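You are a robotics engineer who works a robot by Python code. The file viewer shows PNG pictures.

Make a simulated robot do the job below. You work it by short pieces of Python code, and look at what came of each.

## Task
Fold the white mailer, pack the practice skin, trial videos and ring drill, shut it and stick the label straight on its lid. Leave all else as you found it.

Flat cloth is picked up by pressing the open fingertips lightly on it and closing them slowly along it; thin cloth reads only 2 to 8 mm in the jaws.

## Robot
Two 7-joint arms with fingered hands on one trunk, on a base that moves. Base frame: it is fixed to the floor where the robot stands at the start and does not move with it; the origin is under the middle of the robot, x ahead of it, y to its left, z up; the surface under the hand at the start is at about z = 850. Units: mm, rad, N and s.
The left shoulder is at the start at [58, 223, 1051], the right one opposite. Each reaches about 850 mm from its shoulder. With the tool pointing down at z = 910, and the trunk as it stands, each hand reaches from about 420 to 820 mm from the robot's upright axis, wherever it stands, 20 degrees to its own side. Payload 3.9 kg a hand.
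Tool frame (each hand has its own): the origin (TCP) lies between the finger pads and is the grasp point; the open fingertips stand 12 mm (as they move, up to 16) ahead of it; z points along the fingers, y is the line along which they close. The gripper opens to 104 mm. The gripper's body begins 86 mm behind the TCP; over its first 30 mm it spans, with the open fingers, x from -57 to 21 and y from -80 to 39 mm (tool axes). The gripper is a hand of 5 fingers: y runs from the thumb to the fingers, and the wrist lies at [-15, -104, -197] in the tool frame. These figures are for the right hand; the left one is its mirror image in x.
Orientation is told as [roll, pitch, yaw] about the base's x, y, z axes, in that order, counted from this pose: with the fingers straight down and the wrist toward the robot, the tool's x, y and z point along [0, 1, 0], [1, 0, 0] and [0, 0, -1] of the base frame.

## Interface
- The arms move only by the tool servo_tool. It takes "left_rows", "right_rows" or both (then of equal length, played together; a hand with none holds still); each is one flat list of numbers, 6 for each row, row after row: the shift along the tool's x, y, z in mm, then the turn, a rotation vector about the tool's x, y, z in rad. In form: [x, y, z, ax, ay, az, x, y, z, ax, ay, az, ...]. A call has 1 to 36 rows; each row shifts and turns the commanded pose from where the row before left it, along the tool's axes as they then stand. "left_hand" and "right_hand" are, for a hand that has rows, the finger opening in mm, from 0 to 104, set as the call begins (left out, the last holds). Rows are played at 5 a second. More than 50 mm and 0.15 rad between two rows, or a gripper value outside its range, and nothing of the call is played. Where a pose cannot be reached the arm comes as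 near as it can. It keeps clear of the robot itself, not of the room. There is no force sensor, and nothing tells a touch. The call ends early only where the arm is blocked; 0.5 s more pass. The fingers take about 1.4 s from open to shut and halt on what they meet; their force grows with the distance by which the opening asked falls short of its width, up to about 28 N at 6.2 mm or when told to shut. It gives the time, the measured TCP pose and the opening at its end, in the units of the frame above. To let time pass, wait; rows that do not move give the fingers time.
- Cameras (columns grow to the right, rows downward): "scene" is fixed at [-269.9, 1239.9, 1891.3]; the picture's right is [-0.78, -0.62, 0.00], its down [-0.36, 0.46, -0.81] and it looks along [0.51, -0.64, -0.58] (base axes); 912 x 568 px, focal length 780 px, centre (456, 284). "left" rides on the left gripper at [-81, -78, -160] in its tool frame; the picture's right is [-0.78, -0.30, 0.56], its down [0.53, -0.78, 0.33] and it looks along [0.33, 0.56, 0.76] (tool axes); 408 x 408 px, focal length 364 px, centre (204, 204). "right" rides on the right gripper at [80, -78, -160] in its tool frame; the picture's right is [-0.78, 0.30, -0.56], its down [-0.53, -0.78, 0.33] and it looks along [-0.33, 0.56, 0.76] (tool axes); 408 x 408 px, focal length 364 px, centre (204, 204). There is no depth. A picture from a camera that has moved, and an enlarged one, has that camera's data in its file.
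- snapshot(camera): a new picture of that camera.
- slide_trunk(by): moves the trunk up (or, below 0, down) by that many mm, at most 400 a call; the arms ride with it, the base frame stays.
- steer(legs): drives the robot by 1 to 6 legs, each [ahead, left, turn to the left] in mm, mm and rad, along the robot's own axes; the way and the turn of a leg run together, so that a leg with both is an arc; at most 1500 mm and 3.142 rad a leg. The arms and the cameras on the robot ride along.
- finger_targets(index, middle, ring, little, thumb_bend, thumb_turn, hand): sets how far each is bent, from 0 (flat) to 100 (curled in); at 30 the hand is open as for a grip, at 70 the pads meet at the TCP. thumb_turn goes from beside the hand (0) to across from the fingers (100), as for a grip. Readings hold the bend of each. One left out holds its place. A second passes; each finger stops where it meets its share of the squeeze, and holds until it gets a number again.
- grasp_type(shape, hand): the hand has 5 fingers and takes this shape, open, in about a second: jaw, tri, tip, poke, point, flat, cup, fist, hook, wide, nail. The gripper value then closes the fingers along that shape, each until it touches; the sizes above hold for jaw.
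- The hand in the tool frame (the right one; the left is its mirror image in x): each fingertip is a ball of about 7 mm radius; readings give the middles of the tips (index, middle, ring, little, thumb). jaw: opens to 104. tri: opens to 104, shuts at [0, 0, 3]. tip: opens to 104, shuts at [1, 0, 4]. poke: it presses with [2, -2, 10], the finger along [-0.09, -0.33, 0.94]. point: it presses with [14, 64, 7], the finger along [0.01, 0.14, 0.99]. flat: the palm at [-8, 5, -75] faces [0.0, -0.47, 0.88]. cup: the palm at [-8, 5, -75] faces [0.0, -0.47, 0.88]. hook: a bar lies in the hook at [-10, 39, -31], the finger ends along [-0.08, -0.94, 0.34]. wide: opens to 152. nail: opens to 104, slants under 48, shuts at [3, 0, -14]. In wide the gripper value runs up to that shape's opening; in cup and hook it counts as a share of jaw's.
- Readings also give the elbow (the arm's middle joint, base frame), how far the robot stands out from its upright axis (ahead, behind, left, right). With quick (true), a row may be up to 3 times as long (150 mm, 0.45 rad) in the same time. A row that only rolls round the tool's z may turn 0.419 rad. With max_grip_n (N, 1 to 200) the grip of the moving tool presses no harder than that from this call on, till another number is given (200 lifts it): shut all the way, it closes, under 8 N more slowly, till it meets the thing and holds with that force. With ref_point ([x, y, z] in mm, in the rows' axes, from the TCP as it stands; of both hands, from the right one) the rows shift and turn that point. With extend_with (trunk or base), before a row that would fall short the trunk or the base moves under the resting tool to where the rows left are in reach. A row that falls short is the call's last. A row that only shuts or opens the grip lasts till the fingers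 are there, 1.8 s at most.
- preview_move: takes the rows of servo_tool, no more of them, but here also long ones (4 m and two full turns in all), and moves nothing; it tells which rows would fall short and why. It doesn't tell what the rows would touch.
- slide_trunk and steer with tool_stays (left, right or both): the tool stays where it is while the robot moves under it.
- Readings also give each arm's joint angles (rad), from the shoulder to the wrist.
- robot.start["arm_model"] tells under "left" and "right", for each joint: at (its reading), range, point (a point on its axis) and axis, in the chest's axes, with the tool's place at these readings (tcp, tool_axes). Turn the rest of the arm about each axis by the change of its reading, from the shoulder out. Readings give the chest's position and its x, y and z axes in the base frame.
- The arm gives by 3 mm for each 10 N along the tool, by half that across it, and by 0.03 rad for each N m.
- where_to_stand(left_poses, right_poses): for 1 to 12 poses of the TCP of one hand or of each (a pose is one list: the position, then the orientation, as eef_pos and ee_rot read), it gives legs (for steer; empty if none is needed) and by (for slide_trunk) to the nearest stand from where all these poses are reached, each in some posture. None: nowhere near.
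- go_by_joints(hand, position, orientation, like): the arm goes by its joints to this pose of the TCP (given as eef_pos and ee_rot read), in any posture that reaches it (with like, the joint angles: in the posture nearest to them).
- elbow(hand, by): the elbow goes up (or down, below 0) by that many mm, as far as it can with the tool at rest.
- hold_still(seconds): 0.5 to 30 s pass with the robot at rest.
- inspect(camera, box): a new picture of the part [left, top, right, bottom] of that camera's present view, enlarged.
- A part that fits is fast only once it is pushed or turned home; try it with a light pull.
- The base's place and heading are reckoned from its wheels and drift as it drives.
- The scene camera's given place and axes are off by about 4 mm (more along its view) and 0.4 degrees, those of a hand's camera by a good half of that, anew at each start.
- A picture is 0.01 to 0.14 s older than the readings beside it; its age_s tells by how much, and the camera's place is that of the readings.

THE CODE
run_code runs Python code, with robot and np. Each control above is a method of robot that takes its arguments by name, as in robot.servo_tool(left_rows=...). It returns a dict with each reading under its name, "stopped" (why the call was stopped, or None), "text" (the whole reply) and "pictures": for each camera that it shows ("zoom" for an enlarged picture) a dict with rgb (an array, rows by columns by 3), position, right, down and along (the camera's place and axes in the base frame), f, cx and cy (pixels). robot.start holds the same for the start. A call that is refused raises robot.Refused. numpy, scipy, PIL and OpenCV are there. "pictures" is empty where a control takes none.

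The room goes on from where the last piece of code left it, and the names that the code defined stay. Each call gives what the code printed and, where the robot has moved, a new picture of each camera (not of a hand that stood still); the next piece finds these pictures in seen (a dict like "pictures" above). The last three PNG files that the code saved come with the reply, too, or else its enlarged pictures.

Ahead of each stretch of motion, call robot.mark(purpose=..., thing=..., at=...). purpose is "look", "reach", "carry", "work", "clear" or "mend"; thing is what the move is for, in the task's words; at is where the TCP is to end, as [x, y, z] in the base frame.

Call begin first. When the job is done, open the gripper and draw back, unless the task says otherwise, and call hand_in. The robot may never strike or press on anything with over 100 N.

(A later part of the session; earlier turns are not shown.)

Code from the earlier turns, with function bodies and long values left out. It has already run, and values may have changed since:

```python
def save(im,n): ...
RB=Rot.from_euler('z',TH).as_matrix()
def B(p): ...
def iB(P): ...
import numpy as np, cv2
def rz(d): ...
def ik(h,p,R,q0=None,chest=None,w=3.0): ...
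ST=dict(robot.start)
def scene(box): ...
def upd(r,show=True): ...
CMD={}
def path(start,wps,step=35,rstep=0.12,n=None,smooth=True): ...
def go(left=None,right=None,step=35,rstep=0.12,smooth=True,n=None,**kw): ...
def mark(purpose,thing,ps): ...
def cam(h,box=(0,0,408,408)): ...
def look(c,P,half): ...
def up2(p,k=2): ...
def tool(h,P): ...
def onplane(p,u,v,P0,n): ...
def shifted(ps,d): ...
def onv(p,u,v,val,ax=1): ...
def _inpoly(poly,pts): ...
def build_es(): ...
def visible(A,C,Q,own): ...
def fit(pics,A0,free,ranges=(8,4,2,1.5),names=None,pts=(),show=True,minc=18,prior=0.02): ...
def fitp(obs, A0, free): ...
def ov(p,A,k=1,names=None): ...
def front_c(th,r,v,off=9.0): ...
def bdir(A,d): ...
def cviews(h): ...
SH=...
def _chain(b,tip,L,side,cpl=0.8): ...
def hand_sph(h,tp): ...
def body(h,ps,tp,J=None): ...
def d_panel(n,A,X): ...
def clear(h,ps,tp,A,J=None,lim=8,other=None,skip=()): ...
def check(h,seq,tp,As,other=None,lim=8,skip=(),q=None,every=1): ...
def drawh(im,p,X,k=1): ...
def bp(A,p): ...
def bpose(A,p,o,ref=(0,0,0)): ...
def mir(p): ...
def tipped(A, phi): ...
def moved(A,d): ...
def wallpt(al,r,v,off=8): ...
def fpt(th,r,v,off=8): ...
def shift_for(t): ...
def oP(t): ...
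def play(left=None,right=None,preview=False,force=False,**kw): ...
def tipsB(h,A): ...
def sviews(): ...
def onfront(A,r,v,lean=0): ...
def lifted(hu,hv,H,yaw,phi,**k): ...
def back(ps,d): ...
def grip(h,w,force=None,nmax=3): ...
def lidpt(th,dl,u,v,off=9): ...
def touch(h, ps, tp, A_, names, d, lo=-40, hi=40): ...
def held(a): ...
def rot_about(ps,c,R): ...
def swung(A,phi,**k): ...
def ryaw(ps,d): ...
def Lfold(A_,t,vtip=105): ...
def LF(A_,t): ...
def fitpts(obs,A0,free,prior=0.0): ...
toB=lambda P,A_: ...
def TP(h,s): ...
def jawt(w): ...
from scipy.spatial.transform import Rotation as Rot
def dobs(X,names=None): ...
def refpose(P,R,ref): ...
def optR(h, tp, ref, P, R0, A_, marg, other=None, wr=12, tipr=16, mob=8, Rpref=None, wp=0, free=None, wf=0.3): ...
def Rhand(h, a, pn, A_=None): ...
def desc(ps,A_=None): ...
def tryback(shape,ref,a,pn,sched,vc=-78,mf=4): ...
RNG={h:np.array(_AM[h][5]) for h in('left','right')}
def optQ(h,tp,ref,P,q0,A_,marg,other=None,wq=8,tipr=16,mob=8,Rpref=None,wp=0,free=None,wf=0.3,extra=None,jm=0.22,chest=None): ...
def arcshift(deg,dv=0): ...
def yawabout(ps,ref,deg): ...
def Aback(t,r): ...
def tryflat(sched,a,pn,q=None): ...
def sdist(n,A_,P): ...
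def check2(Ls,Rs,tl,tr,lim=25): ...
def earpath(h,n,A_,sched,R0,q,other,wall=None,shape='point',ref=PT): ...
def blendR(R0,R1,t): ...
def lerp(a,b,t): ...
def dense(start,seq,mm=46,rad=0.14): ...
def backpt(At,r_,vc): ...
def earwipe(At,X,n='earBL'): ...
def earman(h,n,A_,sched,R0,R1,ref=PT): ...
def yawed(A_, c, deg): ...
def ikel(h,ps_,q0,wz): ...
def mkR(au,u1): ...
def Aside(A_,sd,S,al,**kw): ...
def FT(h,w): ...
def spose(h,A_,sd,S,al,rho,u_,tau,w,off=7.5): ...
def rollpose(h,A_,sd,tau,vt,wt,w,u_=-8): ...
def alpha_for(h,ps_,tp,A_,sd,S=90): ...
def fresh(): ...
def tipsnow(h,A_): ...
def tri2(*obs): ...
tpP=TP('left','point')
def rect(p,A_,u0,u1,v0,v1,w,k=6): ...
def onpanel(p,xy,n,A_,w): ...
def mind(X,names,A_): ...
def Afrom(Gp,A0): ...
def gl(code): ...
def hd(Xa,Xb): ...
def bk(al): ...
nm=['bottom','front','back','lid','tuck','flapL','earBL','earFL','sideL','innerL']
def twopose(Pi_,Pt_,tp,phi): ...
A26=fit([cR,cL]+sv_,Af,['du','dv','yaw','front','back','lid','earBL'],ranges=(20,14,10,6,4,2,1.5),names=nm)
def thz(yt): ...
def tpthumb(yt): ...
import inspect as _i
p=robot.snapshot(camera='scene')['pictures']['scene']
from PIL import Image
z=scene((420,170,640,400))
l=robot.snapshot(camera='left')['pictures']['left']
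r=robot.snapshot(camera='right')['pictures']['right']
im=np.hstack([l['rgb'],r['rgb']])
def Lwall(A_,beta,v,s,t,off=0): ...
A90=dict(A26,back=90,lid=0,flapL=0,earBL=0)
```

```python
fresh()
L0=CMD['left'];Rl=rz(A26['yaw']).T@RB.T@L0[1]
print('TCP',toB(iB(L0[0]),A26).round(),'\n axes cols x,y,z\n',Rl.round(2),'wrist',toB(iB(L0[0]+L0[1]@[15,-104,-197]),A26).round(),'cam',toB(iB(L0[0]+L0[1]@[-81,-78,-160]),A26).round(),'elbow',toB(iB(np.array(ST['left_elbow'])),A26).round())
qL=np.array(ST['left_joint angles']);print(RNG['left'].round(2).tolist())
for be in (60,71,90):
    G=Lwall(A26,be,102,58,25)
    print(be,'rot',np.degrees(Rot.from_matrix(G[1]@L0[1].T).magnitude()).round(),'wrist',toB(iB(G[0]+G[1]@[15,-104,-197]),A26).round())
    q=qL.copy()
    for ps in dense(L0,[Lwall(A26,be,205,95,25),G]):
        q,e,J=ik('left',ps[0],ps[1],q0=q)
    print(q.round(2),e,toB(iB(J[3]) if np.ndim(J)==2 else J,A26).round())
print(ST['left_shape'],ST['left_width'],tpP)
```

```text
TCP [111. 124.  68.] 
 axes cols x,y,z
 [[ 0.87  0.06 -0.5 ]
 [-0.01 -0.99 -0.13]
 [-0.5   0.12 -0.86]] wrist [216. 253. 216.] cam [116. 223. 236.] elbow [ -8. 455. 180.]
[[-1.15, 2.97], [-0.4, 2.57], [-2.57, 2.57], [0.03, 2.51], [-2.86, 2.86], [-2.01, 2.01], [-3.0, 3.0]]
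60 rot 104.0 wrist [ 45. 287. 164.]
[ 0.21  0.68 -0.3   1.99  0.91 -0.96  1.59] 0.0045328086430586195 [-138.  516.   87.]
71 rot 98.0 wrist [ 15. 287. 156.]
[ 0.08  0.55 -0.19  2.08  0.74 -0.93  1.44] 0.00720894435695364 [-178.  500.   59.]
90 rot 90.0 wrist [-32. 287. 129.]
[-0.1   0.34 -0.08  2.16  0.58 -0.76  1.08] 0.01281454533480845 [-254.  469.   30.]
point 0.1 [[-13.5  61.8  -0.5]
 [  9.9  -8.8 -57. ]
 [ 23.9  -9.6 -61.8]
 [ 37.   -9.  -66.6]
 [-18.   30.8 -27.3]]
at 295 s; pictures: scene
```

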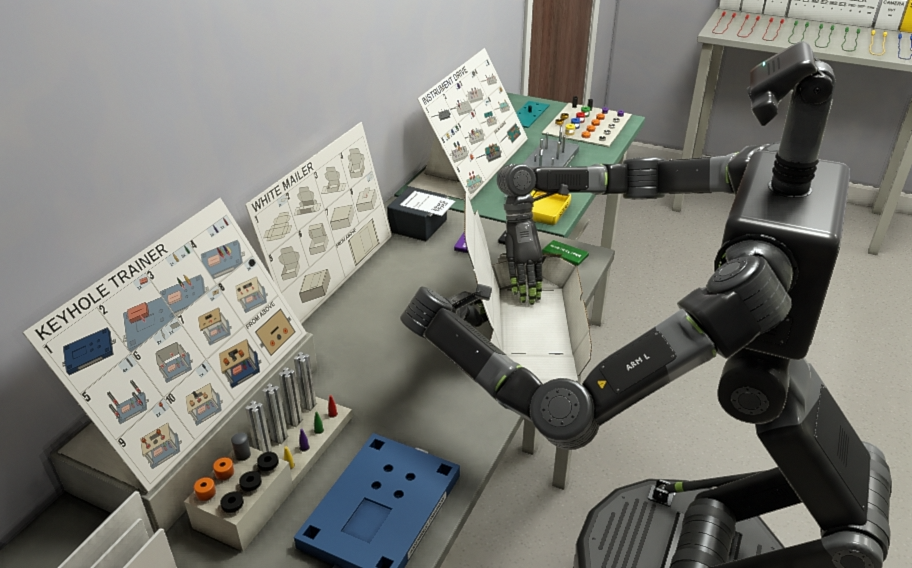

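```python
Asag=dict(A26,back=57,lid=0,earBL=-24,flapL=4)
G72=Lwall(A26,72,102,58,25)
Pre=Lwall(A26,72,205,82,25,off=18)
def mid(a,b,t,P): return (B(bp(A26,P)),blendR(a[1],b[1],t))
W1=mid(L0,Pre,0.2,(130,185,78))
W2=mid(L0,Pre,0.6,(128,215,84))
seqA=path(L0,[W1,W2,Pre],step=30,rstep=0.125)
nm_=['back','lid','earBL','flapL','sideL','innerL','earFL']
for ps in seqA:
    X=body('left',ps,tpP); print(toB(iB(ps[0]),A26).round(),[int(x) for x in mind(X,nm_,A26).values()],[int(x) for x in mind(X,nm_,Asag).values()],int(dobs(X).min()))
seqB=path(Pre,[Lwall(A26,72,150,66,25,off=16),Lwall(A26,72,102,58,25,off=8)],step=25)
for ps in [Pre]+seqB:
    X=body('left',ps,TP('left',jawt(104))); print(toB(iB(ps[0]),A26).round(),[int(x) for x in mind(X,nm_,A26).values()],[int(x) for x in mind(X,nm_,Asag).values()],int(dobs(X).min()))
print(play(left=seqA+seqB,preview=True))
save(np.zeros((8,8,3),np.uint8),'n.png')
```

```text
[120. 151.  72.] [24, 11, 32, 11, 93, 112, 202] [20, -6, 29, -15, 93, 112, 202] 75
[128. 174.  76.] [38, 25, 39, 22, 101, 113, 216] [31, 0, 33, -6, 101, 113, 216] 76
[130. 187.  78.] [50, 38, 48, 31, 109, 114, 221] [42, 16, 42, -5, 109, 114, 221] 76
[130. 195.  80.] [60, 49, 53, 37, 113, 115, 224] [51, 28, 47, 1, 113, 115, 224] 75
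[130. 202.  81.] [70, 60, 59, 43, 114, 115, 227] [61, 39, 52, 11, 114, 115, 227] 74
[130. 208.  83.] [79, 71, 64, 49, 115, 114, 229] [70, 50, 57, 20, 115, 114, 229] 72
[129. 212.  84.] [88, 81, 69, 54, 116, 112, 229] [79, 59, 61, 27, 116, 112, 229] 70
[128. 214.  84.] [95, 89, 73, 58, 115, 108, 228] [86, 68, 65, 32, 115, 108, 228] 68
[127. 215.  84.] [101, 96, 73, 60, 114, 103, 226] [91, 76, 68, 38, 114, 103, 226] 65
[126. 215.  83.] [105, 103, 71, 62, 111, 98, 222] [96, 82, 70, 43, 111, 98, 222] 62
[123. 214.  82.] [109, 108, 69, 62, 106, 91, 218] [99, 89, 70, 48, 106, 91, 218] 59
[121. 213.  80.] [111, 112, 65, 62, 100, 82, 211] [101, 94, 69, 50, 100, 82, 211] 56
[118. 209.  77.] [112, 112, 59, 61, 93, 73, 201] [102, 98, 65, 50, 93, 73, 201] 52
[114. 205.  74.] [107, 109, 53, 60, 84, 63, 190] [101, 100, 60, 50, 84, 63, 190] 49
[114. 205.  74.] [91, 97, 60, 58, 82, 77, 143] [97, 99, 46, 62, 82, 77, 143] 19
[112. 185.  68.] [72, 79, 50, 48, 74, 65, 138] [80, 83, 34, 55, 74, 65, 138] 12
[109. 164.  62.] [56, 63, 44, 41, 69, 57, 133] [65, 68, 28, 50, 69, 57, 133] 7
[106. 144.  59.] [44, 49, 36, 38, 62, 51, 129] [52, 54, 21, 36, 62, 51, 129] 3
[102. 123.  56.] [40, 43, 19, 28, 51, 46, 124] [44, 44, 5, 20, 51, 46, 124] 0
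[ 97. 102.  54.] [43, 45, 2, 14, 40, 41, 119] [38, 37, -8, 3, 40, 41, 119] 0
PREVIEW: every row is in reach

True
at 295 s; pictures: scene, n.png
```

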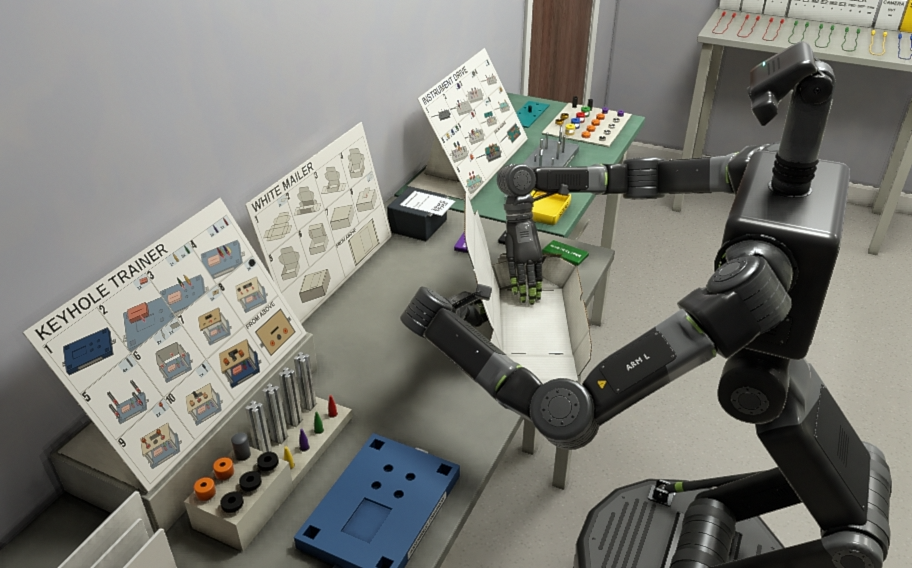

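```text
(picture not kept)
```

```python
Pre=Lwall(A26,80,200,72,25,off=30)
W2=mid(L0,Pre,0.6,(128,212,82))
seqA=path(L0,[W1,W2,Pre],step=30,rstep=0.125)
X=body('left',Pre,TP('left',jawt(104)));print(mind(X,nm_,Asag),dobs(X).min())
mark('reach','white mailer back wall',G72)
play(left=seqA)
upd(robot.grasp_type(shape='jaw',hand='left'))
z=scene((420,170,680,400)); save(z['rgb'],'a.png')
```

```text
{'back': 92.62673232755402, 'lid': 95.34417539280635, 'earBL': 46.44160534346571, 'flapL': 59.56863566411528, 'sideL': 67.10991385435135, 'innerL': 66.28320806543326, 'earFL': 136.03245515359694} 19.12734961623664
NOTE ["left joints allow a turn about the tool's z of: [6.283, -2.443]"]
t 299.1
left [-75.  179.6  68.5] point 0.1  err [-0.8  0.3  1. ] [ 0.6 -0.3 -0.2] q [ 0.    1.23 -0.4   2.08  0.66 -0.29  1.86] elb [-484.  466.  221.]
right [ -37.9 -165.4   26.2] fingers 111.1  err [0.7 4.9 7.3] [2.1 0.5 0.1] q [ 1.13  0.38 -1.07  1.25  1.52 -1.68 -1.36] elb [-217. -393.  208.]
t 300.0
left [-74.4 178.9  68.5] jaw 94.2  err [-0.2 -0.4  1. ] [ 0.4 -0.3 -0.3] q [ 0.    1.23 -0.41  2.08  0.66 -0.29  1.86] elb [-484.  466.  221.]
right [ -37.9 -165.4   26.2] fingers 111.0  err [0.7 4.9 7.3] [2.1 0.5 0.1] q [ 1.13  0.38 -1.07  1.25  1.52 -1.68 -1.36] elb [-217. -393.  208.]
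at 300 s; pictures: scene, left, a.png
```

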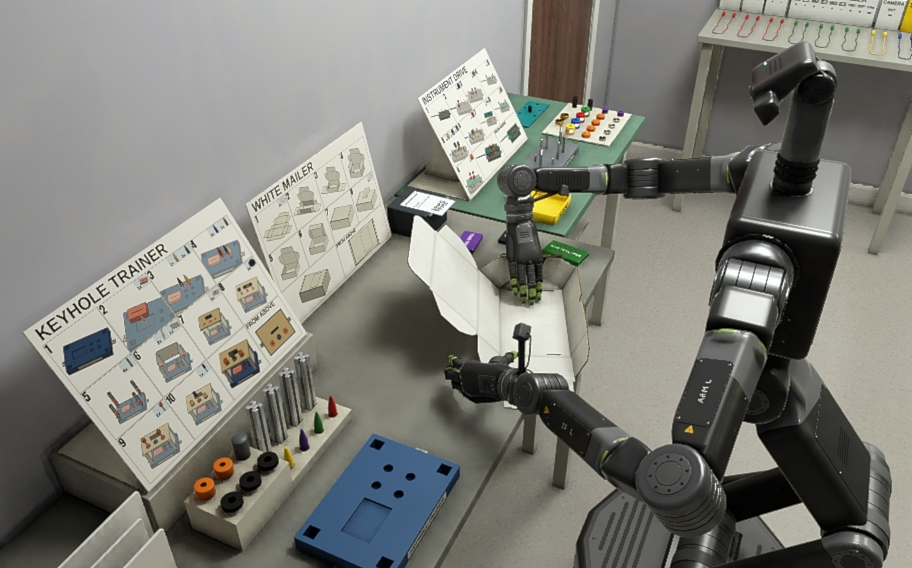

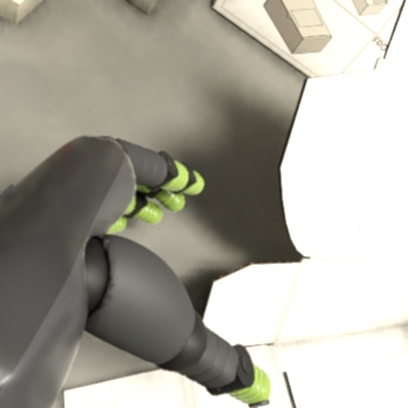

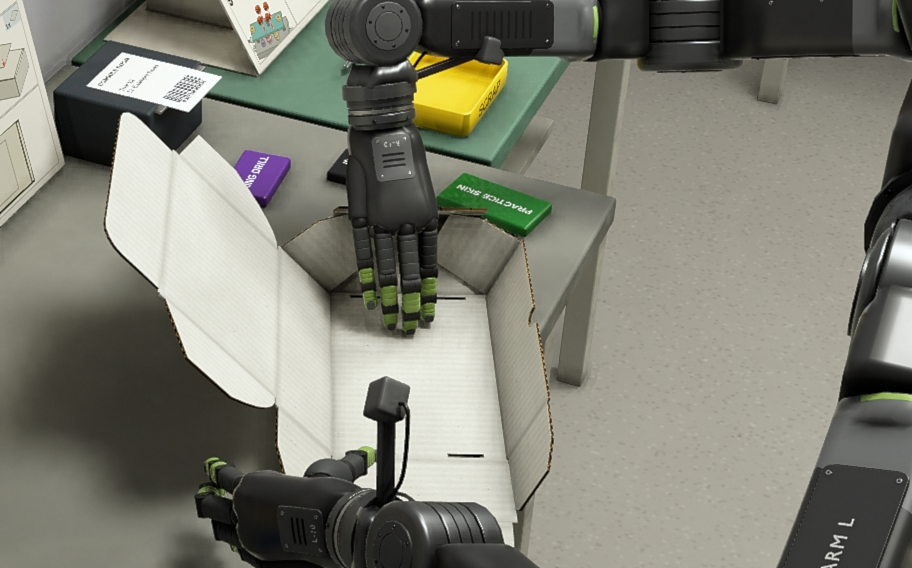

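```python
pics=sviews()
print(type(pics),len(pics),nm)
pl=robot.snapshot(camera='left')['pictures']['left']
A0=dict(A26,back=52,lid=-10,earBL=-15,flapL=4)
A27=fit(pics,A0,['du','dv','yaw','front','back','lid','earBL','flapL'],ranges=(14,8,4,2,1.5),names=nm)
print({k:round(float(v),1) for k,v in A27.items()})
save(ov(z,A27,1),'a.png');save(ov(pl,A27,2),'b.png')
```

```text
<class 'list'> 3 ['bottom', 'front', 'back', 'lid', 'tuck', 'flapL', 'earBL', 'earFL', 'sideL', 'innerL']
{'du': -89.3, 'dv': -46.1, 'yaw': 23.9, 'front': 67.0, 'back': 48.1, 'lid': 0.5, 'earBL': -3.6, 'flapL': 6.7} n 360 inl 336 med 0.2
{'du': -89.3, 'dv': -46.1, 'yaw': 23.9, 'dw': 1.0, 'front': 67.0, 'back': 48.1, 'lid': 0.5, 'flapL': 6.7, 'pitch': 0.0, 'earBL': -3.6, 'earBR': 55.0, 'flapR': 0.0, 'roll': 0.0, 'earFR': 58.0, 'sideR': 50.0, 'ridgeR': 20.0, 'innerR': 77.0}
at 300 s; pictures: a.png, b.png
```

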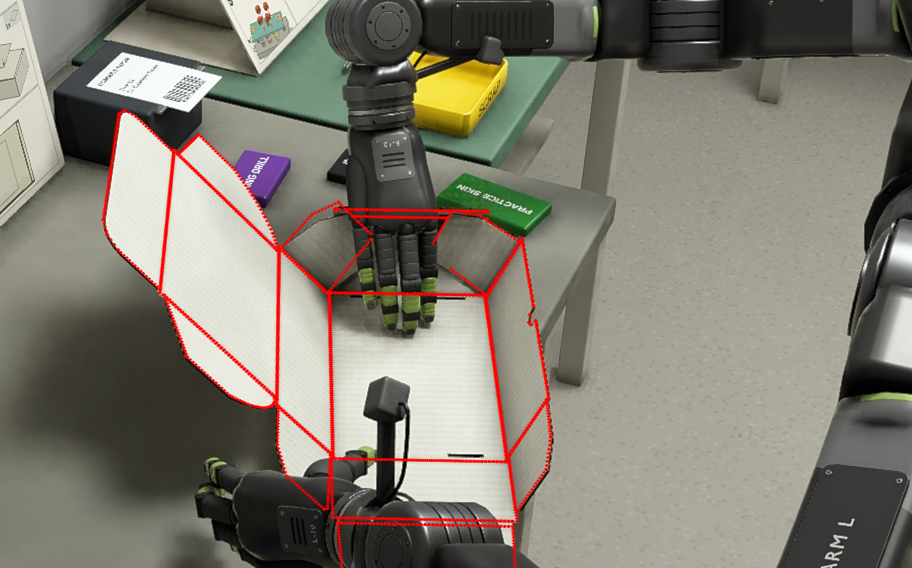

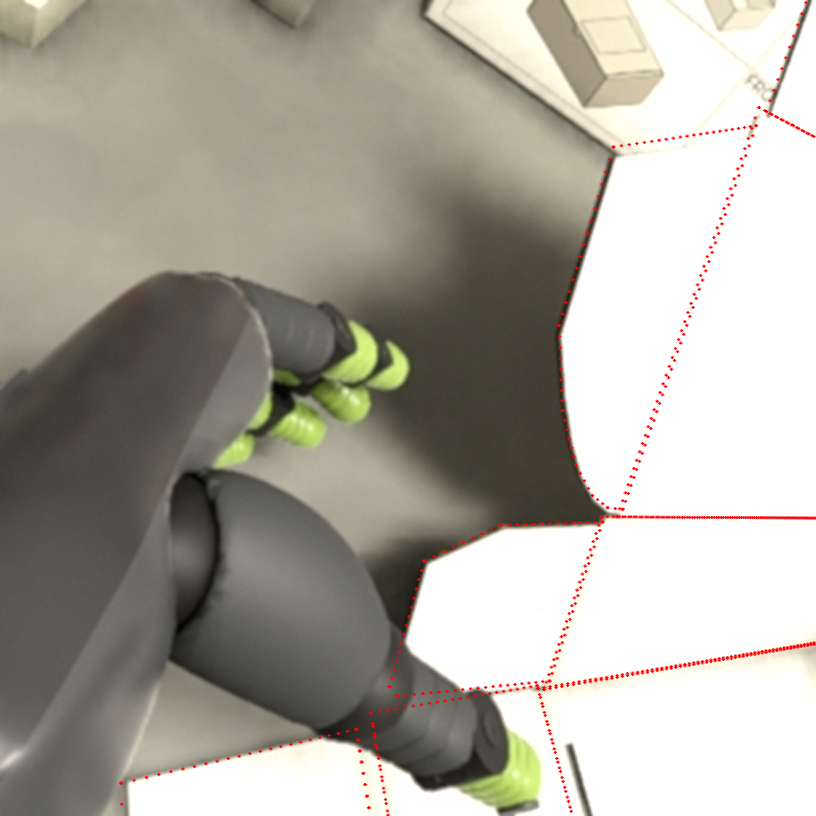

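```python
def Lat(A_,beta,P,t):
    ps=Lwall(A_,beta,0,0,t);return (B(bp(A_,P)),ps[1])
for be in (60,66,72):
  for t in (15,25):
    best=[]
    for u in range(95,135,5):
      for w in range(45,80,5):
        ps=Lat(A27,be,(u,108,w),t);X=body('left',ps,TP('left',jawt(94)))
        m=mind(X,nm_,A27);best.append((round(min(min(m.values()),dobs(X).min()-2),1),u,w,[int(x) for x in m.values()],int(dobs(X).min())))
    print(be,t,max(best))
save(np.zeros((8,8,3),np.uint8),'n.png')
```

```text
60 15 (np.float64(6.8), 130, 75, [46, 38, 15, 6, 59, 61, 165], 8)
60 25 (np.float64(1.7), 130, 65, [43, 43, 23, 2, 69, 70, 167], 3)
66 15 (6.5, 120, 75, [38, 28, 10, 6, 54, 55, 151], 11)
66 25 (2.6, 110, 65, [33, 28, 9, 2, 56, 57, 144], 7)
72 15 (8.0, 120, 70, [41, 29, 10, 8, 51, 52, 144], 10)
72 25 (3.2, 110, 60, [35, 29, 10, 3, 53, 54, 137], 6)
at 300 s; pictures: n.png
```

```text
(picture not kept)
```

```python
Ent=Lat(A27,71,(119,106,69),15)
G=Lwall(A27,73,101,58,21)
seqB=path(CMD['left'],[Lat(A27,73,(122,160,71),18),Ent],step=26)
for ps in seqB:
    X=body('left',ps,TP('left',jawt(94))); print(toB(iB(ps[0]),A27).round(),[int(x) for x in mind(X,nm_,A27).values()],int(dobs(X).min()))
seqC=[lerp(Ent,G,f) for f in np.linspace(0,1,7)[1:]]
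for f,ps in zip(np.linspace(0,1,7)[1:],seqC):
    tp=TP('left',jawt(94*(1-f)+2));Pt=toB(np.array([iB(ps[0]+ps[1]@x) for x in tp]),A27)
    ang=max(48,max(np.degrees(np.arctan2(p[2]-1.8,p[0]-71.5)+np.arcsin(8/np.hypot(p[2]-1.8,p[0]-71.5))) for p in Pt[:3]))
    X=body('left',ps,tp);far=np.linalg.norm(X[:,None,:3]-np.array([iB(ps[0]+ps[1]@x) for x in tp])[None],axis=2).min(1)>18
    print(round(ang),Pt[0].round(),[int(x) for x in mind(X[far],nm_,dict(A27,back=ang,flapL=3)).values()],int(dobs(X).min()))
```

```text
[117. 178.  70.] [70, 67, 44, 35, 71, 62, 144] 16
[123. 155.  71.] [59, 51, 44, 35, 75, 60, 151] 13
[124. 131.  71.] [47, 37, 30, 23, 65, 58, 152] 11
[119. 106.  69.] [40, 29, 7, 6, 49, 50, 143] 9
48 [160. 100.  57.] [40, 27, 5, 3, 46, 47, 138] 9
48 [147.  98.  57.] [30, 19, 1, 0, 43, 44, 134] 10
48 [135.  97.  57.] [20, 11, -3, -1, 40, 41, 129] 10
54 [123.  96.  58.] [16, 12, -3, 3, 37, 38, 125] 11
62 [111.  96.  58.] [13, 13, -1, 8, 34, 35, 120] 12
72 [98. 95. 59.] [14, 15, -2, 13, 27, 33, 116] 12
at 300 s; pictures: none, as the robot has not moved
```

```python
mark('reach','white mailer back wall',G)
play(left=seqB)
play(left=seqC,left_hand=0,max_grip_n=200)
grip('left',0)
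print(tipsB('left',A27),ST['left_bend'])
z=scene((420,170,680,400)); save(z['rgb'],'a.png')
```

```text
NOTE ["left joints allow a turn about the tool's z of: [6.283, -2.443]"]
t 301.5
left [-22.4  99.5  69. ] jaw 97.2  err [1.  0.5 0. ] [ 0.3 -0.  -0.2] q [ 0.28  0.91 -0.57  1.95  0.75 -0.44  1.84] elb [-431.  411.  140.]
right [ -37.7 -165.4   26.2] fingers 111.0  err [0.9 4.9 7.3] [2.1 0.5 0.1] q [ 1.13  0.38 -1.07  1.25  1.52 -1.68 -1.36] elb [-217. -391.  209.]
NOTE ["left joints allow a turn about the tool's z of: [6.283, -2.793]"]
t 303.6
left [-47.8  81.6  58.1] jaw 54.4  err [ 1.5 -0.5  0.8] [0.2 0.1 0. ] q [ 0.22  0.88 -0.55  2.05  0.61 -0.57  1.86] elb [-441.  406.  132.]
right [ -37.8 -165.4   26.2] fingers 111.0  err [0.8 4.9 7.3] [2.1 0.5 0.1] q [ 1.13  0.38 -1.07  1.25  1.52 -1.68 -1.36] elb [-215. -394.  209.]
grip left 28.0 t 307.0 [[-5.3, 33.7, 3.7], [10.9, 27.2, 4.2], [27.7, 20.8, -0.7], [42.8, 57.9, -18.6], [0.1, -10.0, 3.5]]
[[123, 94, 52], [112, 100, 39], [102, 110, 28], [135, 133, 9], [80, 96, 60]] [49.0, 55.0, 60.0, 30.0, 69.0, 100.0]
at 308 s; pictures: scene, left, a.png
```

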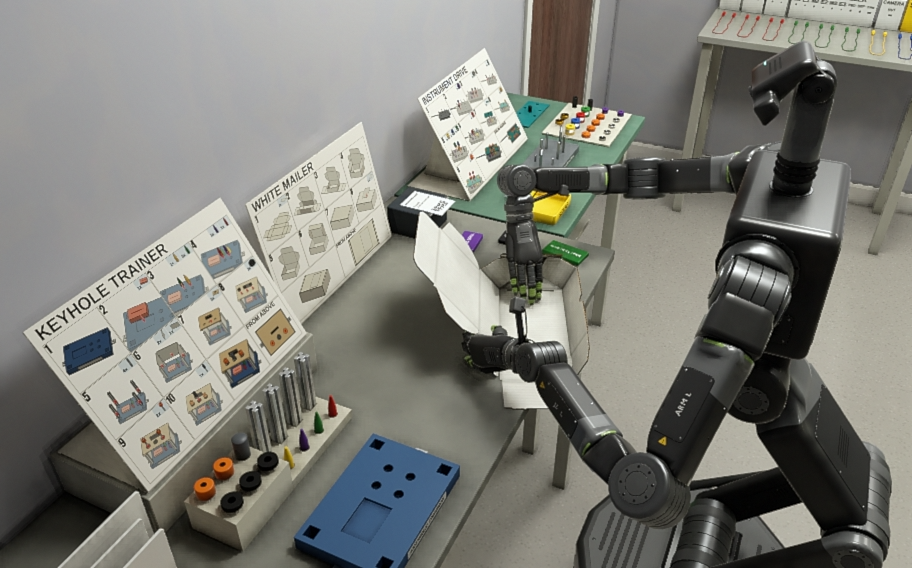

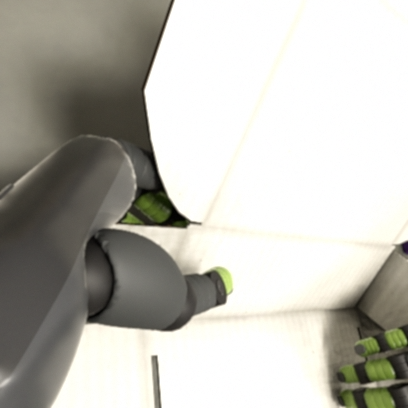

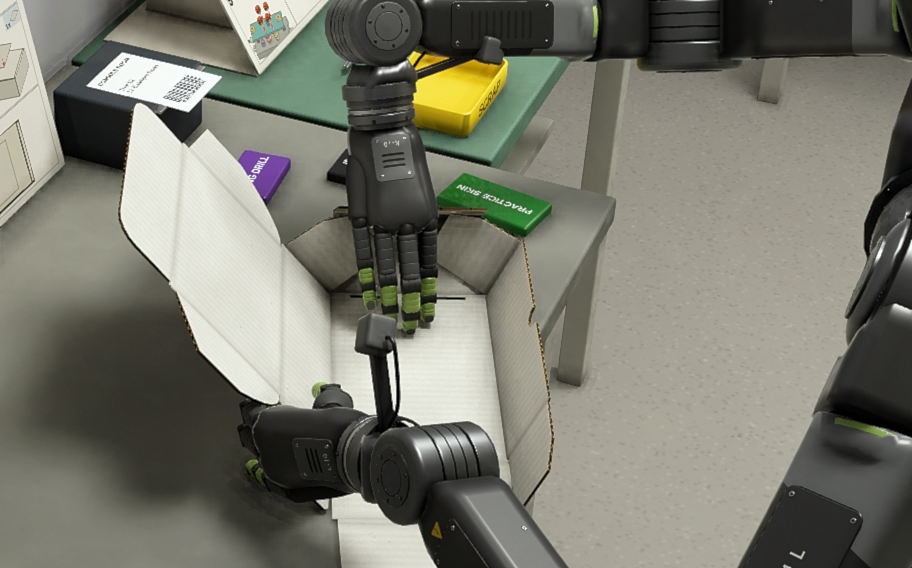

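```python
upd(robot.finger_targets(index=76,middle=76,ring=72,hand='left'),False)
print(ST['left_bend'],ST['left_fingertips'],tipsB('left',A27))
z=scene((420,170,680,400)); save(z['rgb'],'a.png')
```

```text
[56.0, 62.0, 69.0, 36.0, 77.0, 100.0] [[-7.2, 22.4, 6.0], [10.4, 17.4, 4.1], [28.6, 9.6, -0.9], [43.6, 51.1, -16.3], [-1.7, 9.1, -3.0]] [[112, 93, 55], [102, 101, 41], [91, 113, 29], [128, 133, 9], [99, 104, 57]]
at 309 s; pictures: scene, left, a.png
```

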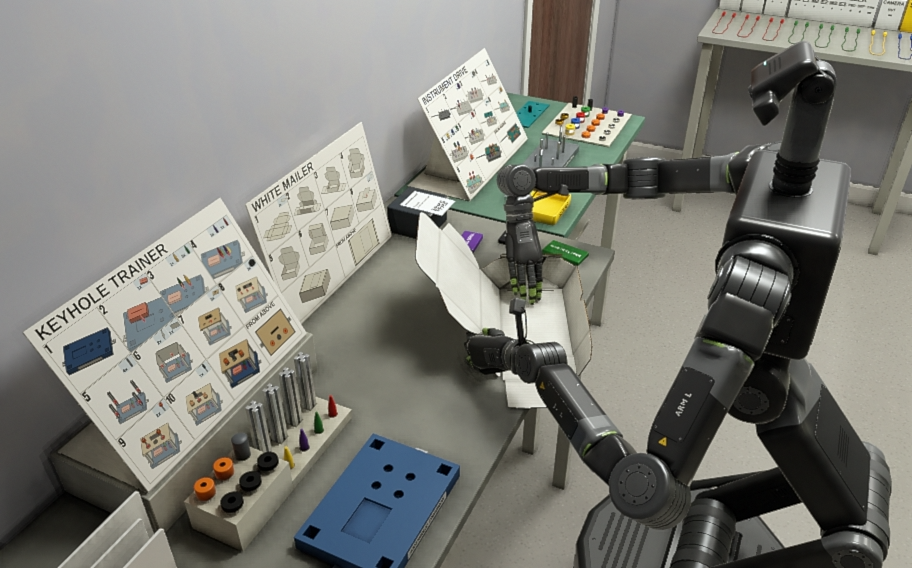

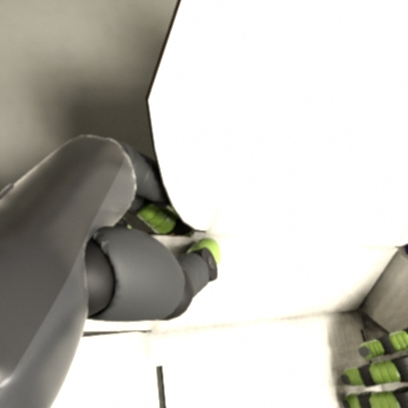

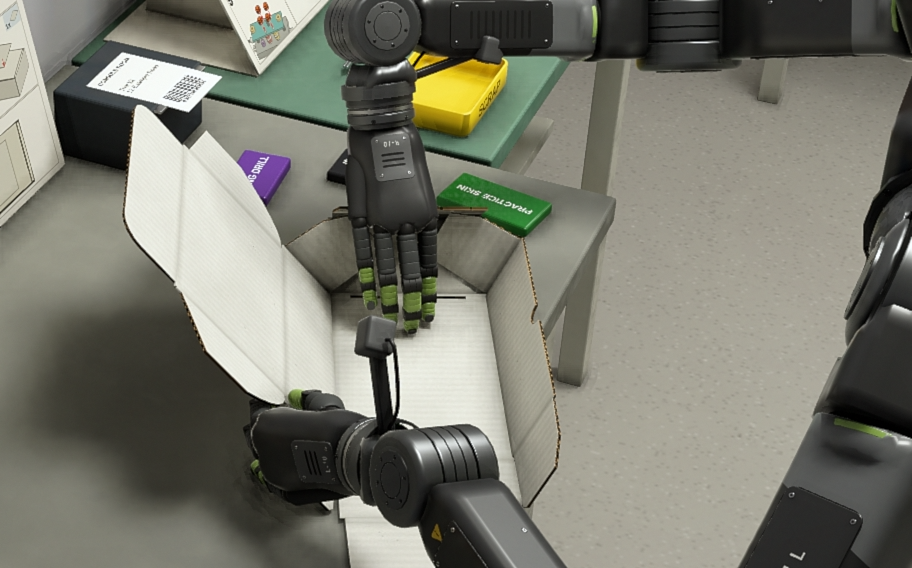

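```python
pics=sviews();pl=robot.snapshot(camera='left')['pictures']['left']
A28=fit(pics,dict(A27,back=55,yaw=25.5,du=-92),['du','dv','yaw','front','back','lid','flapL'],ranges=(10,6,3,2,1.5),names=nm)
save(ov(z,A28,1),'a.png');save(ov(pl,A28,2),'b.png')
print(tipsB('left',A28),tipsB('right',A28))
zz=scene((450,225,560,305));save(zz['rgb'],'c.png')
```

```text
{'du': -90.2, 'dv': -48.6, 'yaw': 25.1, 'front': 66.2, 'back': 51.9, 'lid': -0.2, 'flapL': 8.0} n 321 inl 301 med 0.15
[[116, 93, 55], [106, 101, 41], [95, 113, 29], [132, 132, 9], [102, 104, 57]] [[-19, -68, 14], [-3, -57, 10], [15, -58, 14], [34, -57, 34], [11, -189, 38]]
at 309 s; pictures: a.png, b.png, c.png
```

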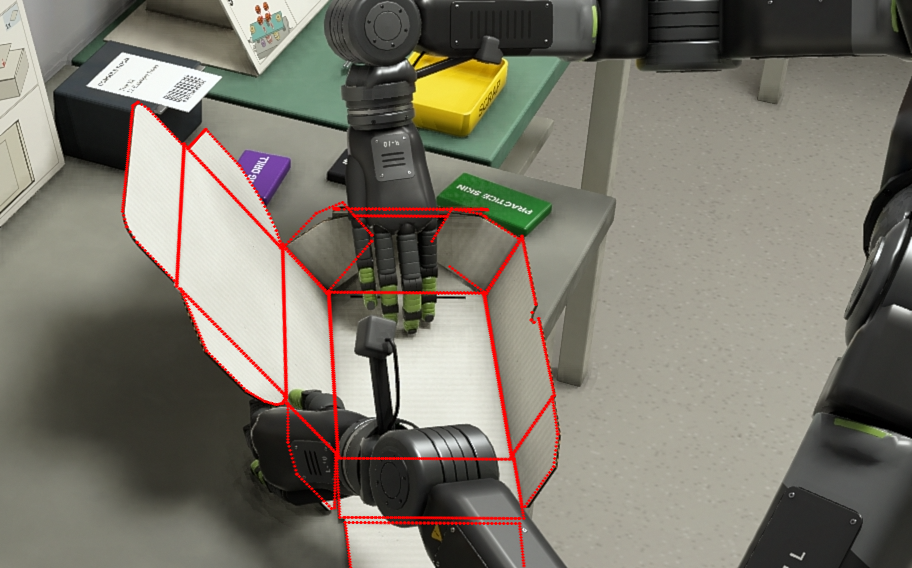

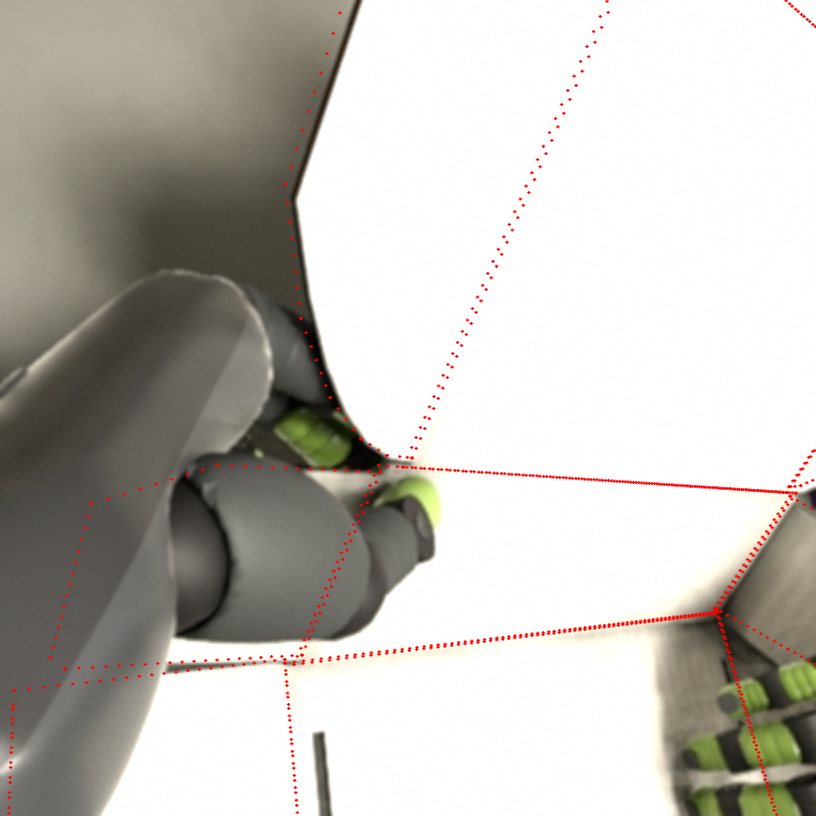

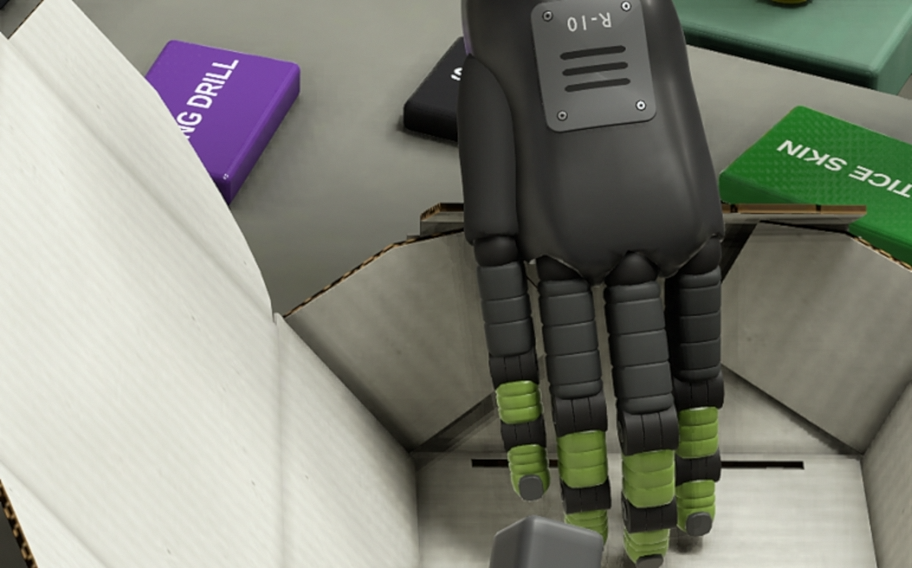

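```python
H=hand_sph('right',TP('right',jawt(50)));print(len(H));print(np.round(H).astype(int).tolist())
ps=bpose(A28,(0,0,0),(115,0,20));print((rz(A28['yaw']).T@RB.T@ps[1]).round(2))
ps=bpose(A28,(0,0,0),(90,30,0));print((rz(A28['yaw']).T@RB.T@ps[1]).round(2))
print(ST['right_fingertips'],ST['right_bend'])
print((rz(A28['yaw']).T@RB.T@CMD['right'][1]).round(2),toB(iB(CMD['right'][0]),A28))
print(SH.keys()); 
```

```text
148
[[6, 21, -73, 9, 0], [6, 24, -68, 9, 0], [6, 27, -63, 9, 0], [6, 31, -59, 9, 0], [6, 34, -54, 9, 0], [6, 37, -49, 9, 0], [6, 40, -44, 9, 0], [6, 43, -39, 9, 0], [6, 46, -35, 9, 0], [6, 46, -35, 8, 0], [6, 46, -29, 8, 0], [6, 45, -24, 8, 0], [6, 45, -19, 8, 0], [6, 44, -14, 8, 0], [6, 43, -9, 8, 0], [6, 43, -9, 7, 0], [6, 41, -5, 7, 0], [6, 38, -2, 7, 0], [6, 35, 2, 7, 0], [6, 32, 5, 7, 0], [-11, 23, -73, 9, 1], [-11, 26, -69, 9, 1], [-11, 30, -64, 9, 1], [-11, 33, -60, 9, 1], [-11, 36, -55, 9, 1], [-11, 40, -51, 9, 1], [-11, 43, -46, 9, 1], [-11, 46, -42, 9, 1], [-11, 49, -37, 9, 1], [-11, 53, -33, 9, 1], [-11, 53, -33, 8, 1], [-11, 52, -28, 8, 1], [-11, 51, -24, 8, 1], [-11, 50, -19, 8, 1], [-11, 49, -15, 8, 1], [-11, 47, -10, 8, 1], [-11, 46, -6, 8, 1], [-11, 46, -6, 7, 1], [-11, 43, -3, 7, 1], [-11, 39, 0, 7, 1], [-11, 36, 2, 7, 1], [-11, 32, 5, 7, 1], [-28, 19, -75, 9, 2], [-28, 23, -70, 9, 2], [-28, 26, -66, 9, 2], [-28, 30, -61, 9, 2], [-28, 33, -57, 9, 2], [-28, 37, -52, 9, 2], [-28, 41, -47, 9, 2], [-28, 44, -43, 9, 2], [-28, 48, -38, 9, 2], [-28, 48, -38, 8, 2], [-28, 47, -33, 8, 2], [-28, 47, -28, 8, 2], [-28, 46, -23, 8, 2], [-28, 46, -17, 8, 2], [-28, 45, -12, 8, 2], [-28, 45, -12, 7, 2], [-28, 42, -9, 7, 2], [-28, 39, -6, 7, 2], [-28, 36, -2, 7, 2], [-28, 33, 1, 7, 2], [-44, 11, -79, 9, 3], [-44, 15, -75, 9, 3], [-44, 19, -71, 9, 3], [-44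, 22, -67, 9, 3], [-44, 26, -63, 9, 3], [-44, 30, -59, 9, 3], [-44, 34, -54, 9, 3], [-43, 37, -50, 9, 3], [-43, 37, -50, 8, 3], [-43, 38, -45, 8, 3], [-43, 39, -40, 8, 3], [-43, 39, -35, 8, 3], [-43, 40, -29, 8, 3], [-43, 40, -29, 7, 3], [-43, 37, -25, 7, 3], [-43, 35, -20, 7, 3], [-43, 33, -15, 7, 3], [6, -34, -92, 15, 4], [6, -37, -83, 15, 4], [5, -40, -74, 15, 4], [5, -43, -65, 15, 4], [4, -46, -56, 15, 4], [4, -49, -46, 15, 4], [4, -49, -46, 10, 4], [3, -48, -40, 10, 4], [3, -48, -34, 10, 4], [2, -48, -27, 10, 4], [2, -47, -21, 10, 4], [1, -47, -15, 10, 4], [1, -47, -15, 8, 4], [1, -43, -10, 8, 4], [1, -40, -5, 8, 4], [0, -36, -1, 8, 4], [0, -33, 4, 8, 4], [8, 15, -80, 15, 5], [6, 6, -84, 15, 5], [5, -3, -88, 15, 5], [3, -12, -92, 15, 5], [2, -20, -96, 15, 5], [0, -29, -100, 15, 5], [-1, -38, -104, 15, 5], [-10, 17, -80, 15, 5], [-10, 8, -84, 15, 5], [-11, -1, -88, 15, 5], [-11, -10, -92, 15, 5], [-11, -20, -96, 15, 5], [-12, -29, -100, 15, 5], [-12, -38, -104, 15, 5], [-28, 13, -82, 15, 5], [-27, 4, -86, 15, 5], [-26, -4, -89, 15, 5], [-25, -12, -93, 15, 5], [-25, -21, -97, 15, 5], [-24, -29, -100, 15, 5], [-23, -38, -104, 15, 5], [-44, 5, -86, 15, 5], [-42, -4, -90, 15, 5], [-39, -12, -93, 15, 5], [-37, -21, -97, 15, 5], [-35, -29, -100, 15, 5], [-32, -38, -104, 15, 5], [-15, -55, -130, 38, 6], [-15, -71, -152, 38, 6], [-15, -88, -175, 38, 6], [-15, -104, -197, 38, 6], [-15, -104, -197, 48, 6], [80, -78, -160, 22, 7], [87, -89, -175, 22, 7], [80, -89, -175, 8, 7], [75, -88, -174, 8, 7], [71, -87, -173, 8, 7], [66, -87, -172, 8, 7], [61, -86, -171, 8, 7], [56, -85, -171, 8, 7], [52, -84, -170, 8, 7], [47, -83, -169, 8, 7], [42, -82, -168, 8, 7], [38, -82, -167, 8, 7], [33, -81, -166, 8, 7], [28, -80, -165, 8, 7], [24, -79, -164, 8, 7], [19, -78, -164, 8, 7], [14, -77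, -163, 8, 7], [9, -77, -162, 8, 7], [5, -76, -161, 8, 7], [0, -75, -160, 8, 7]]
[[-0.85 -0.42 -0.31]
 [-0.4   0.91 -0.14]
 [ 0.34  0.   -0.94]]
[[-1.   -0.   -0.  ]
 [-0.    0.87  0.5 ]
 [ 0.    0.5  -0.87]]
[[7.0, 62.9, 1.2], [-10.5, 72.4, 2.5], [-28.0, 67.9, -1.9], [-45.0, 61.8, -22.3], [-3.0, -63.0, -0.1]] [27.0, 22.0, 24.0, 24.0, 20.0, 99.0]
[[-0.99 -0.15 -0.04]
 [-0.14  0.96 -0.23]
 [ 0.07 -0.22 -0.97]] [  -4.79086664 -132.07967121   18.91525514]
dict_keys(['flat', 'jaw', 'nail60', 'poke', 'point', 'flatT', 'jaw50', 'jaw0'])
at 309 s; pictures: none, as the robot has not moved
```

```python
def bodyB(h,ps,tp,A_):
    H=hand_sph(h,tp);P=np.array([iB(ps[0]+ps[1]@x[:3]) for x in H]) if False else (ps[0]+H[:,:3]@ps[1].T-B((0,0,0)))@RB
    return np.c_[toB(P,A_),H[:,3:]]
def side_state(X,sd,S0=48,al0=97,rolls=(0,1,2,3)):
    sg=-1 if sd=='R' else 1
    o=sg*X[:,1]-116;w=X[:,2]-1.8;r=X[:,3]
    th=(X[:,4]==4)&(abs(X[:,0])<72)
    S=S0
    for s in np.arange(S0,100,0.5):
        a=np.radians(s);al=o*np.cos(a)+w*np.sin(a);nn=o*np.sin(a)-w*np.cos(a)
        d=np.hypot(np.maximum(0,al-71),nn)*np.where((nn<0)&(al<71),-1,1)-r-0.8
        S=s
        if (d[th&(X[:,3]<9)]>=0).all(): break
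    a=np.radians(S);fi=np.isin(X[:,4],rolls)&(abs(X[:,0])<68+3)&(X[:,3]<8.5)
    AL=al0;who=None
    for al_ in np.arange(al0,185,0.5):
        b=a+np.radians(al_/2);c=a+np.radians(al_)
        o0=71*np.cos(a)+6*np.cos(b);w0=71*np.sin(a)+6*np.sin(b)
        t=(o-o0)*np.cos(c)+(w-w0)*np.sin(c);nn=(o-o0)*np.sin(c)-(w-w0)*np.cos(c)
        d=np.where((t>0)&(t<72),nn,np.hypot(t-np.clip(t,0,72),nn))-r-0.8
        AL=al_
        if not fi.any() or (d[fi]>=0).all(): break
        i=np.where(fi)[0][np.argmin(d[fi])];who=(int(X[i,4]),int(X[i,0]),int(t[i]))
    return S,AL,who
def frontd(X,ang):
    a=np.radians(ang);o=-X[:,0]-71.5;w=X[:,2]-1.8
    al=o*np.cos(a)+w*np.sin(a);nn=o*np.sin(a)-w*np.cos(a)   # nn>0 outside
    ev=np.maximum(0,abs(X[:,1])-113)
    d=np.sqrt(np.maximum(0,al-71.5)**2+nn**2+ev**2)-X[:,3]-0.8
    return d,nn,al
def tpR(yi=82,zi=-10,ym=35,yt=-35,yl=42):
    return np.array([[7,yi,zi],[-11,ym,5],[-28,ym+1,1],[-44,yl,-16],[-1,yt,4.]])
def Kp(A_,u,v,w,psi,tau,rho,tp): return bpose(A_,(u,v,w),(90+psi,tau,rho),tp[4])
def show(ps,tp,A_,fa=66):
    X=bodyB('right',ps,tp,A_);S,AL,who=side_state(X,'R')
    d,nn,al=frontd(X,fa);ix=X[:,4]==0;mi=X[:,4]==1
    it=19;mt=41
    Xw=body('right',ps,tp);m=mind(Xw,['back','lid','flapR','tuck'],dict(A_,back=90,lid=0))
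    print('TCP',toB(iB(ps[0]),A_).round(),'S',S,'inner from vert',round(270-S-AL,1),who,'| idx tip',X[it,:3].round(),'nn %.0f al %.0f dmin %.0f'%(nn[it],al[it],d[ix].min()),'| mid',X[mt,:3].round(),'d %.0f nnmax %.0f'%(d[mi].min(),nn[mi&(al<75)].max() if (mi&(al<75)).any() else -99),'| lid',int(min(m.values())),'obs',int(dobs(Xw).min()))
tp=tpR()
for k in [(-35,-124,40,25,5,-20),(-40,-124,36,25,5,-20),(-40,-124,36,30,5,-25),(-45,-124,36,25,5,-20),(-40,-124,36,30,10,-25),(-40,-124,32,30,10,-25)]:
    print(k);show(Kp(A28,*k,tp),tp,A28)
print('upright')
for k in [(-35,-124,36,25,5,0),(-30,-124,36,25,5,0),(-30,-124,36,30,5,0),(-25,-124,36,30,5,-5)]:
    print(k);show(Kp(A28,*k,tp),tp,A28,90)
```

```text
(-35, -124, 40, 25, 5, -20)
TCP [-53. -94.  46.] S 91.5 inner from vert 54.0 (1, -57, 57) | idx tip [-98. -26.  60.] nn 1 al 64 dmin -7 | mid [-58. -57.  48.] d 20 nnmax -28 | lid 83 obs 30
(-40, -124, 36, 25, 5, -20)
TCP [-58. -94.  42.] S 91.5 inner from vert 51.0 (1, -62, 59) | idx tip [-103.  -26.   56.] nn 7 al 62 dmin -4 | mid [-63. -57.  44.] d 13 nnmax -22 | lid 88 obs 26
(-40, -124, 36, 30, 5, -25)
TCP [-61. -96.  42.] S 91.5 inner from vert 50.0 (1, -68, 56) | idx tip [-113.  -33.   55.] nn 16 al 65 dmin 5 | mid [-69. -60.  45.] d 6 nnmax -14 | lid 94 obs 26
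(-45, -124, 36, 25, 5, -20)
TCP [-63. -94.  42.] S 91.5 inner from vert 51.0 (1, -67, 59) | idx tip [-108.  -26.   56.] nn 11 al 64 dmin 1 | mid [-68. -57.  44.] d 9 nnmax -17 | lid 93 obs 26
(-40, -124, 36, 30, 10, -25)
TCP [-61. -97.  45.] S 91.5 inner from vert 53.0 (1, -70, 52) | idx tip [-115.  -37.   64.] nn 15 al 74 dmin 7 | mid [-71. -62.  50.] d 7 nnmax -16 | lid 88 obs 26
(-40, -124, 32, 30, 10, -25)
TCP [-61. -97.  41.] S 92.0 inner from vert 49.5 (1, -70, 53) | idx tip [-115.  -37.   60.] nn 16 al 70 dmin 7 | mid [-71. -62.  46.] d 6 nnmax -14 | lid 88 obs 22
upright
(-35, -124, 36, 25, 5, 0)
TCP [-50. -93.  43.] S 91.5 inner from vert 49.5 (1, -55, 61) | idx tip [-91. -23.  60.] nn 19 al 58 dmin 7 | mid [-55. -56.  41.] d 1 nnmax -10 | lid 30 obs 26
(-30, -124, 36, 25, 5, 0)
TCP [-45. -93.  43.] S 91.5 inner from vert 49.5 (1, -50, 61) | idx tip [-86. -23.  60.] nn 14 al 58 dmin 3 | mid [-50. -56.  41.] d 6 nnmax -15 | lid 26 obs 26
(-30, -124, 36, 30, 5, 0)
TCP [-48. -95.  43.] S 91.5 inner from vert 48.0 (1, -56, 60) | idx tip [-95. -28.  60.] nn 23 al 58 dmin 10 | mid [-56. -59.  41.] d -0 nnmax -8 | lid 21 obs 26
(-25, -124, 36, 30, 5, -5)
TCP [-44. -95.  43.] S 91.5 inner from vert 48.5 (1, -51, 59) | idx tip [-91. -29.  59.] nn 20 al 58 dmin 8 | mid [-52. -59.  42.] d 2 nnmax -10 | lid 31 obs 26
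at 309 s; pictures: none, as the robot has not moved
```

```python
import itertools
tp=tpR(88,-16,36,-24)
res=[]
for psi,tau,rho in itertools.product((22,28,34,40),(-10,-5,0,5),(-10,-20,-30)):
    ps=Kp(A28,-40,-124,33,psi,tau,rho,tp);X=bodyB('right',ps,tp,A28)
    du=-62-X[41,0];X[:,0]+=du
    d,nn,al=frontd(X,66);S,AL,who=side_state(X,'R')
    res.append((round(d[X[:,4]==0].min()*np.sign(nn[19]),1),psi,tau,rho,round(-40+du),round(al[19]),round(270-S-AL),who,round(d[X[:,4]==1].min())))
for r_ in sorted(res,reverse=True)[:26]: print(r_)
save(np.zeros((8,8,3),np.uint8),'n.png')
```

```text
(np.float64(5.0), 40, 5, -30, -29, 66, 36, (1, -62, 47), 7)
(np.float64(4.4), 34, 5, -30, -34, 65, 40, (1, -62, 49), 7)
(np.float64(4.1), 40, 0, -30, -30, 59, 35, (1, -62, 51), 2)
(np.float64(3.9), 34, 0, -30, -36, 57, 38, (1, -62, 53), 3)
(np.float64(3.1), 40, 5, -20, -30, 69, 36, (1, -62, 48), 10)
(np.float64(3.1), 28, 5, -30, -40, 64, 42, (1, -62, 51), 7)
(np.float64(2.9), 28, 0, -30, -42, 56, 40, (1, -62, 55), 3)
(np.float64(2.7), 34, -5, -30, -38, 49, 36, (1, -62, 57), -1)
(np.float64(2.7), 28, -5, -30, -44, 48, 38, (1, -62, 59), 0)
(np.float64(2.4), 28, -10, -30, -47, 39, 36, (1, -62, 62), -3)
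(np.float64(2.3), 34, -10, -30, -41, 41, 34, (1, -62, 61), -4)
(np.float64(2.2), 40, -5, -30, -33, 50, 34, (1, -62, 55), -2)
(np.float64(1.8), 22, -10, -30, -53, 38, 36, (1, -62, 63), -2)
(np.float64(1.7), 22, -5, -30, -51, 46, 39, (1, -62, 60), 1)
(np.float64(1.6), 34, 5, -20, -35, 68, 40, (1, -62, 51), 11)
(np.float64(1.4), 40, -10, -30, -35, 42, 32, (1, -62, 59), -5)
(np.float64(1.2), 40, 0, -20, -31, 60, 34, (1, -62, 52), 7)
(np.float64(1.2), 22, 0, -30, -48, 55, 41, (1, -62, 57), 4)
(np.float64(0.9), 22, 5, -30, -46, 63, 44, (1, -62, 53), 7)
(np.float64(0.4), 40, 5, -10, -31, 70, 36, (1, -62, 50), 12)
(np.float64(0.3), 40, -5, -20, -32, 52, 32, (1, -62, 57), 3)
(np.float64(0.3), 34, 0, -20, -37, 59, 37, (1, -62, 55), 8)
(np.float64(-0.1), 34, -5, -20, -38, 51, 35, (1, -62, 59), 4)
(np.float64(-0.6), 28, 5, -20, -41, 66, 42, (1, -62, 53), 12)
(np.float64(-1.5), 28, 0, -20, -42, 58, 39, (1, -62, 57), 9)
(np.float64(-1.7), 28, -5, -20, -44, 49, 36, (1, -62, 60), 5)
at 309 s; pictures: n.png
```

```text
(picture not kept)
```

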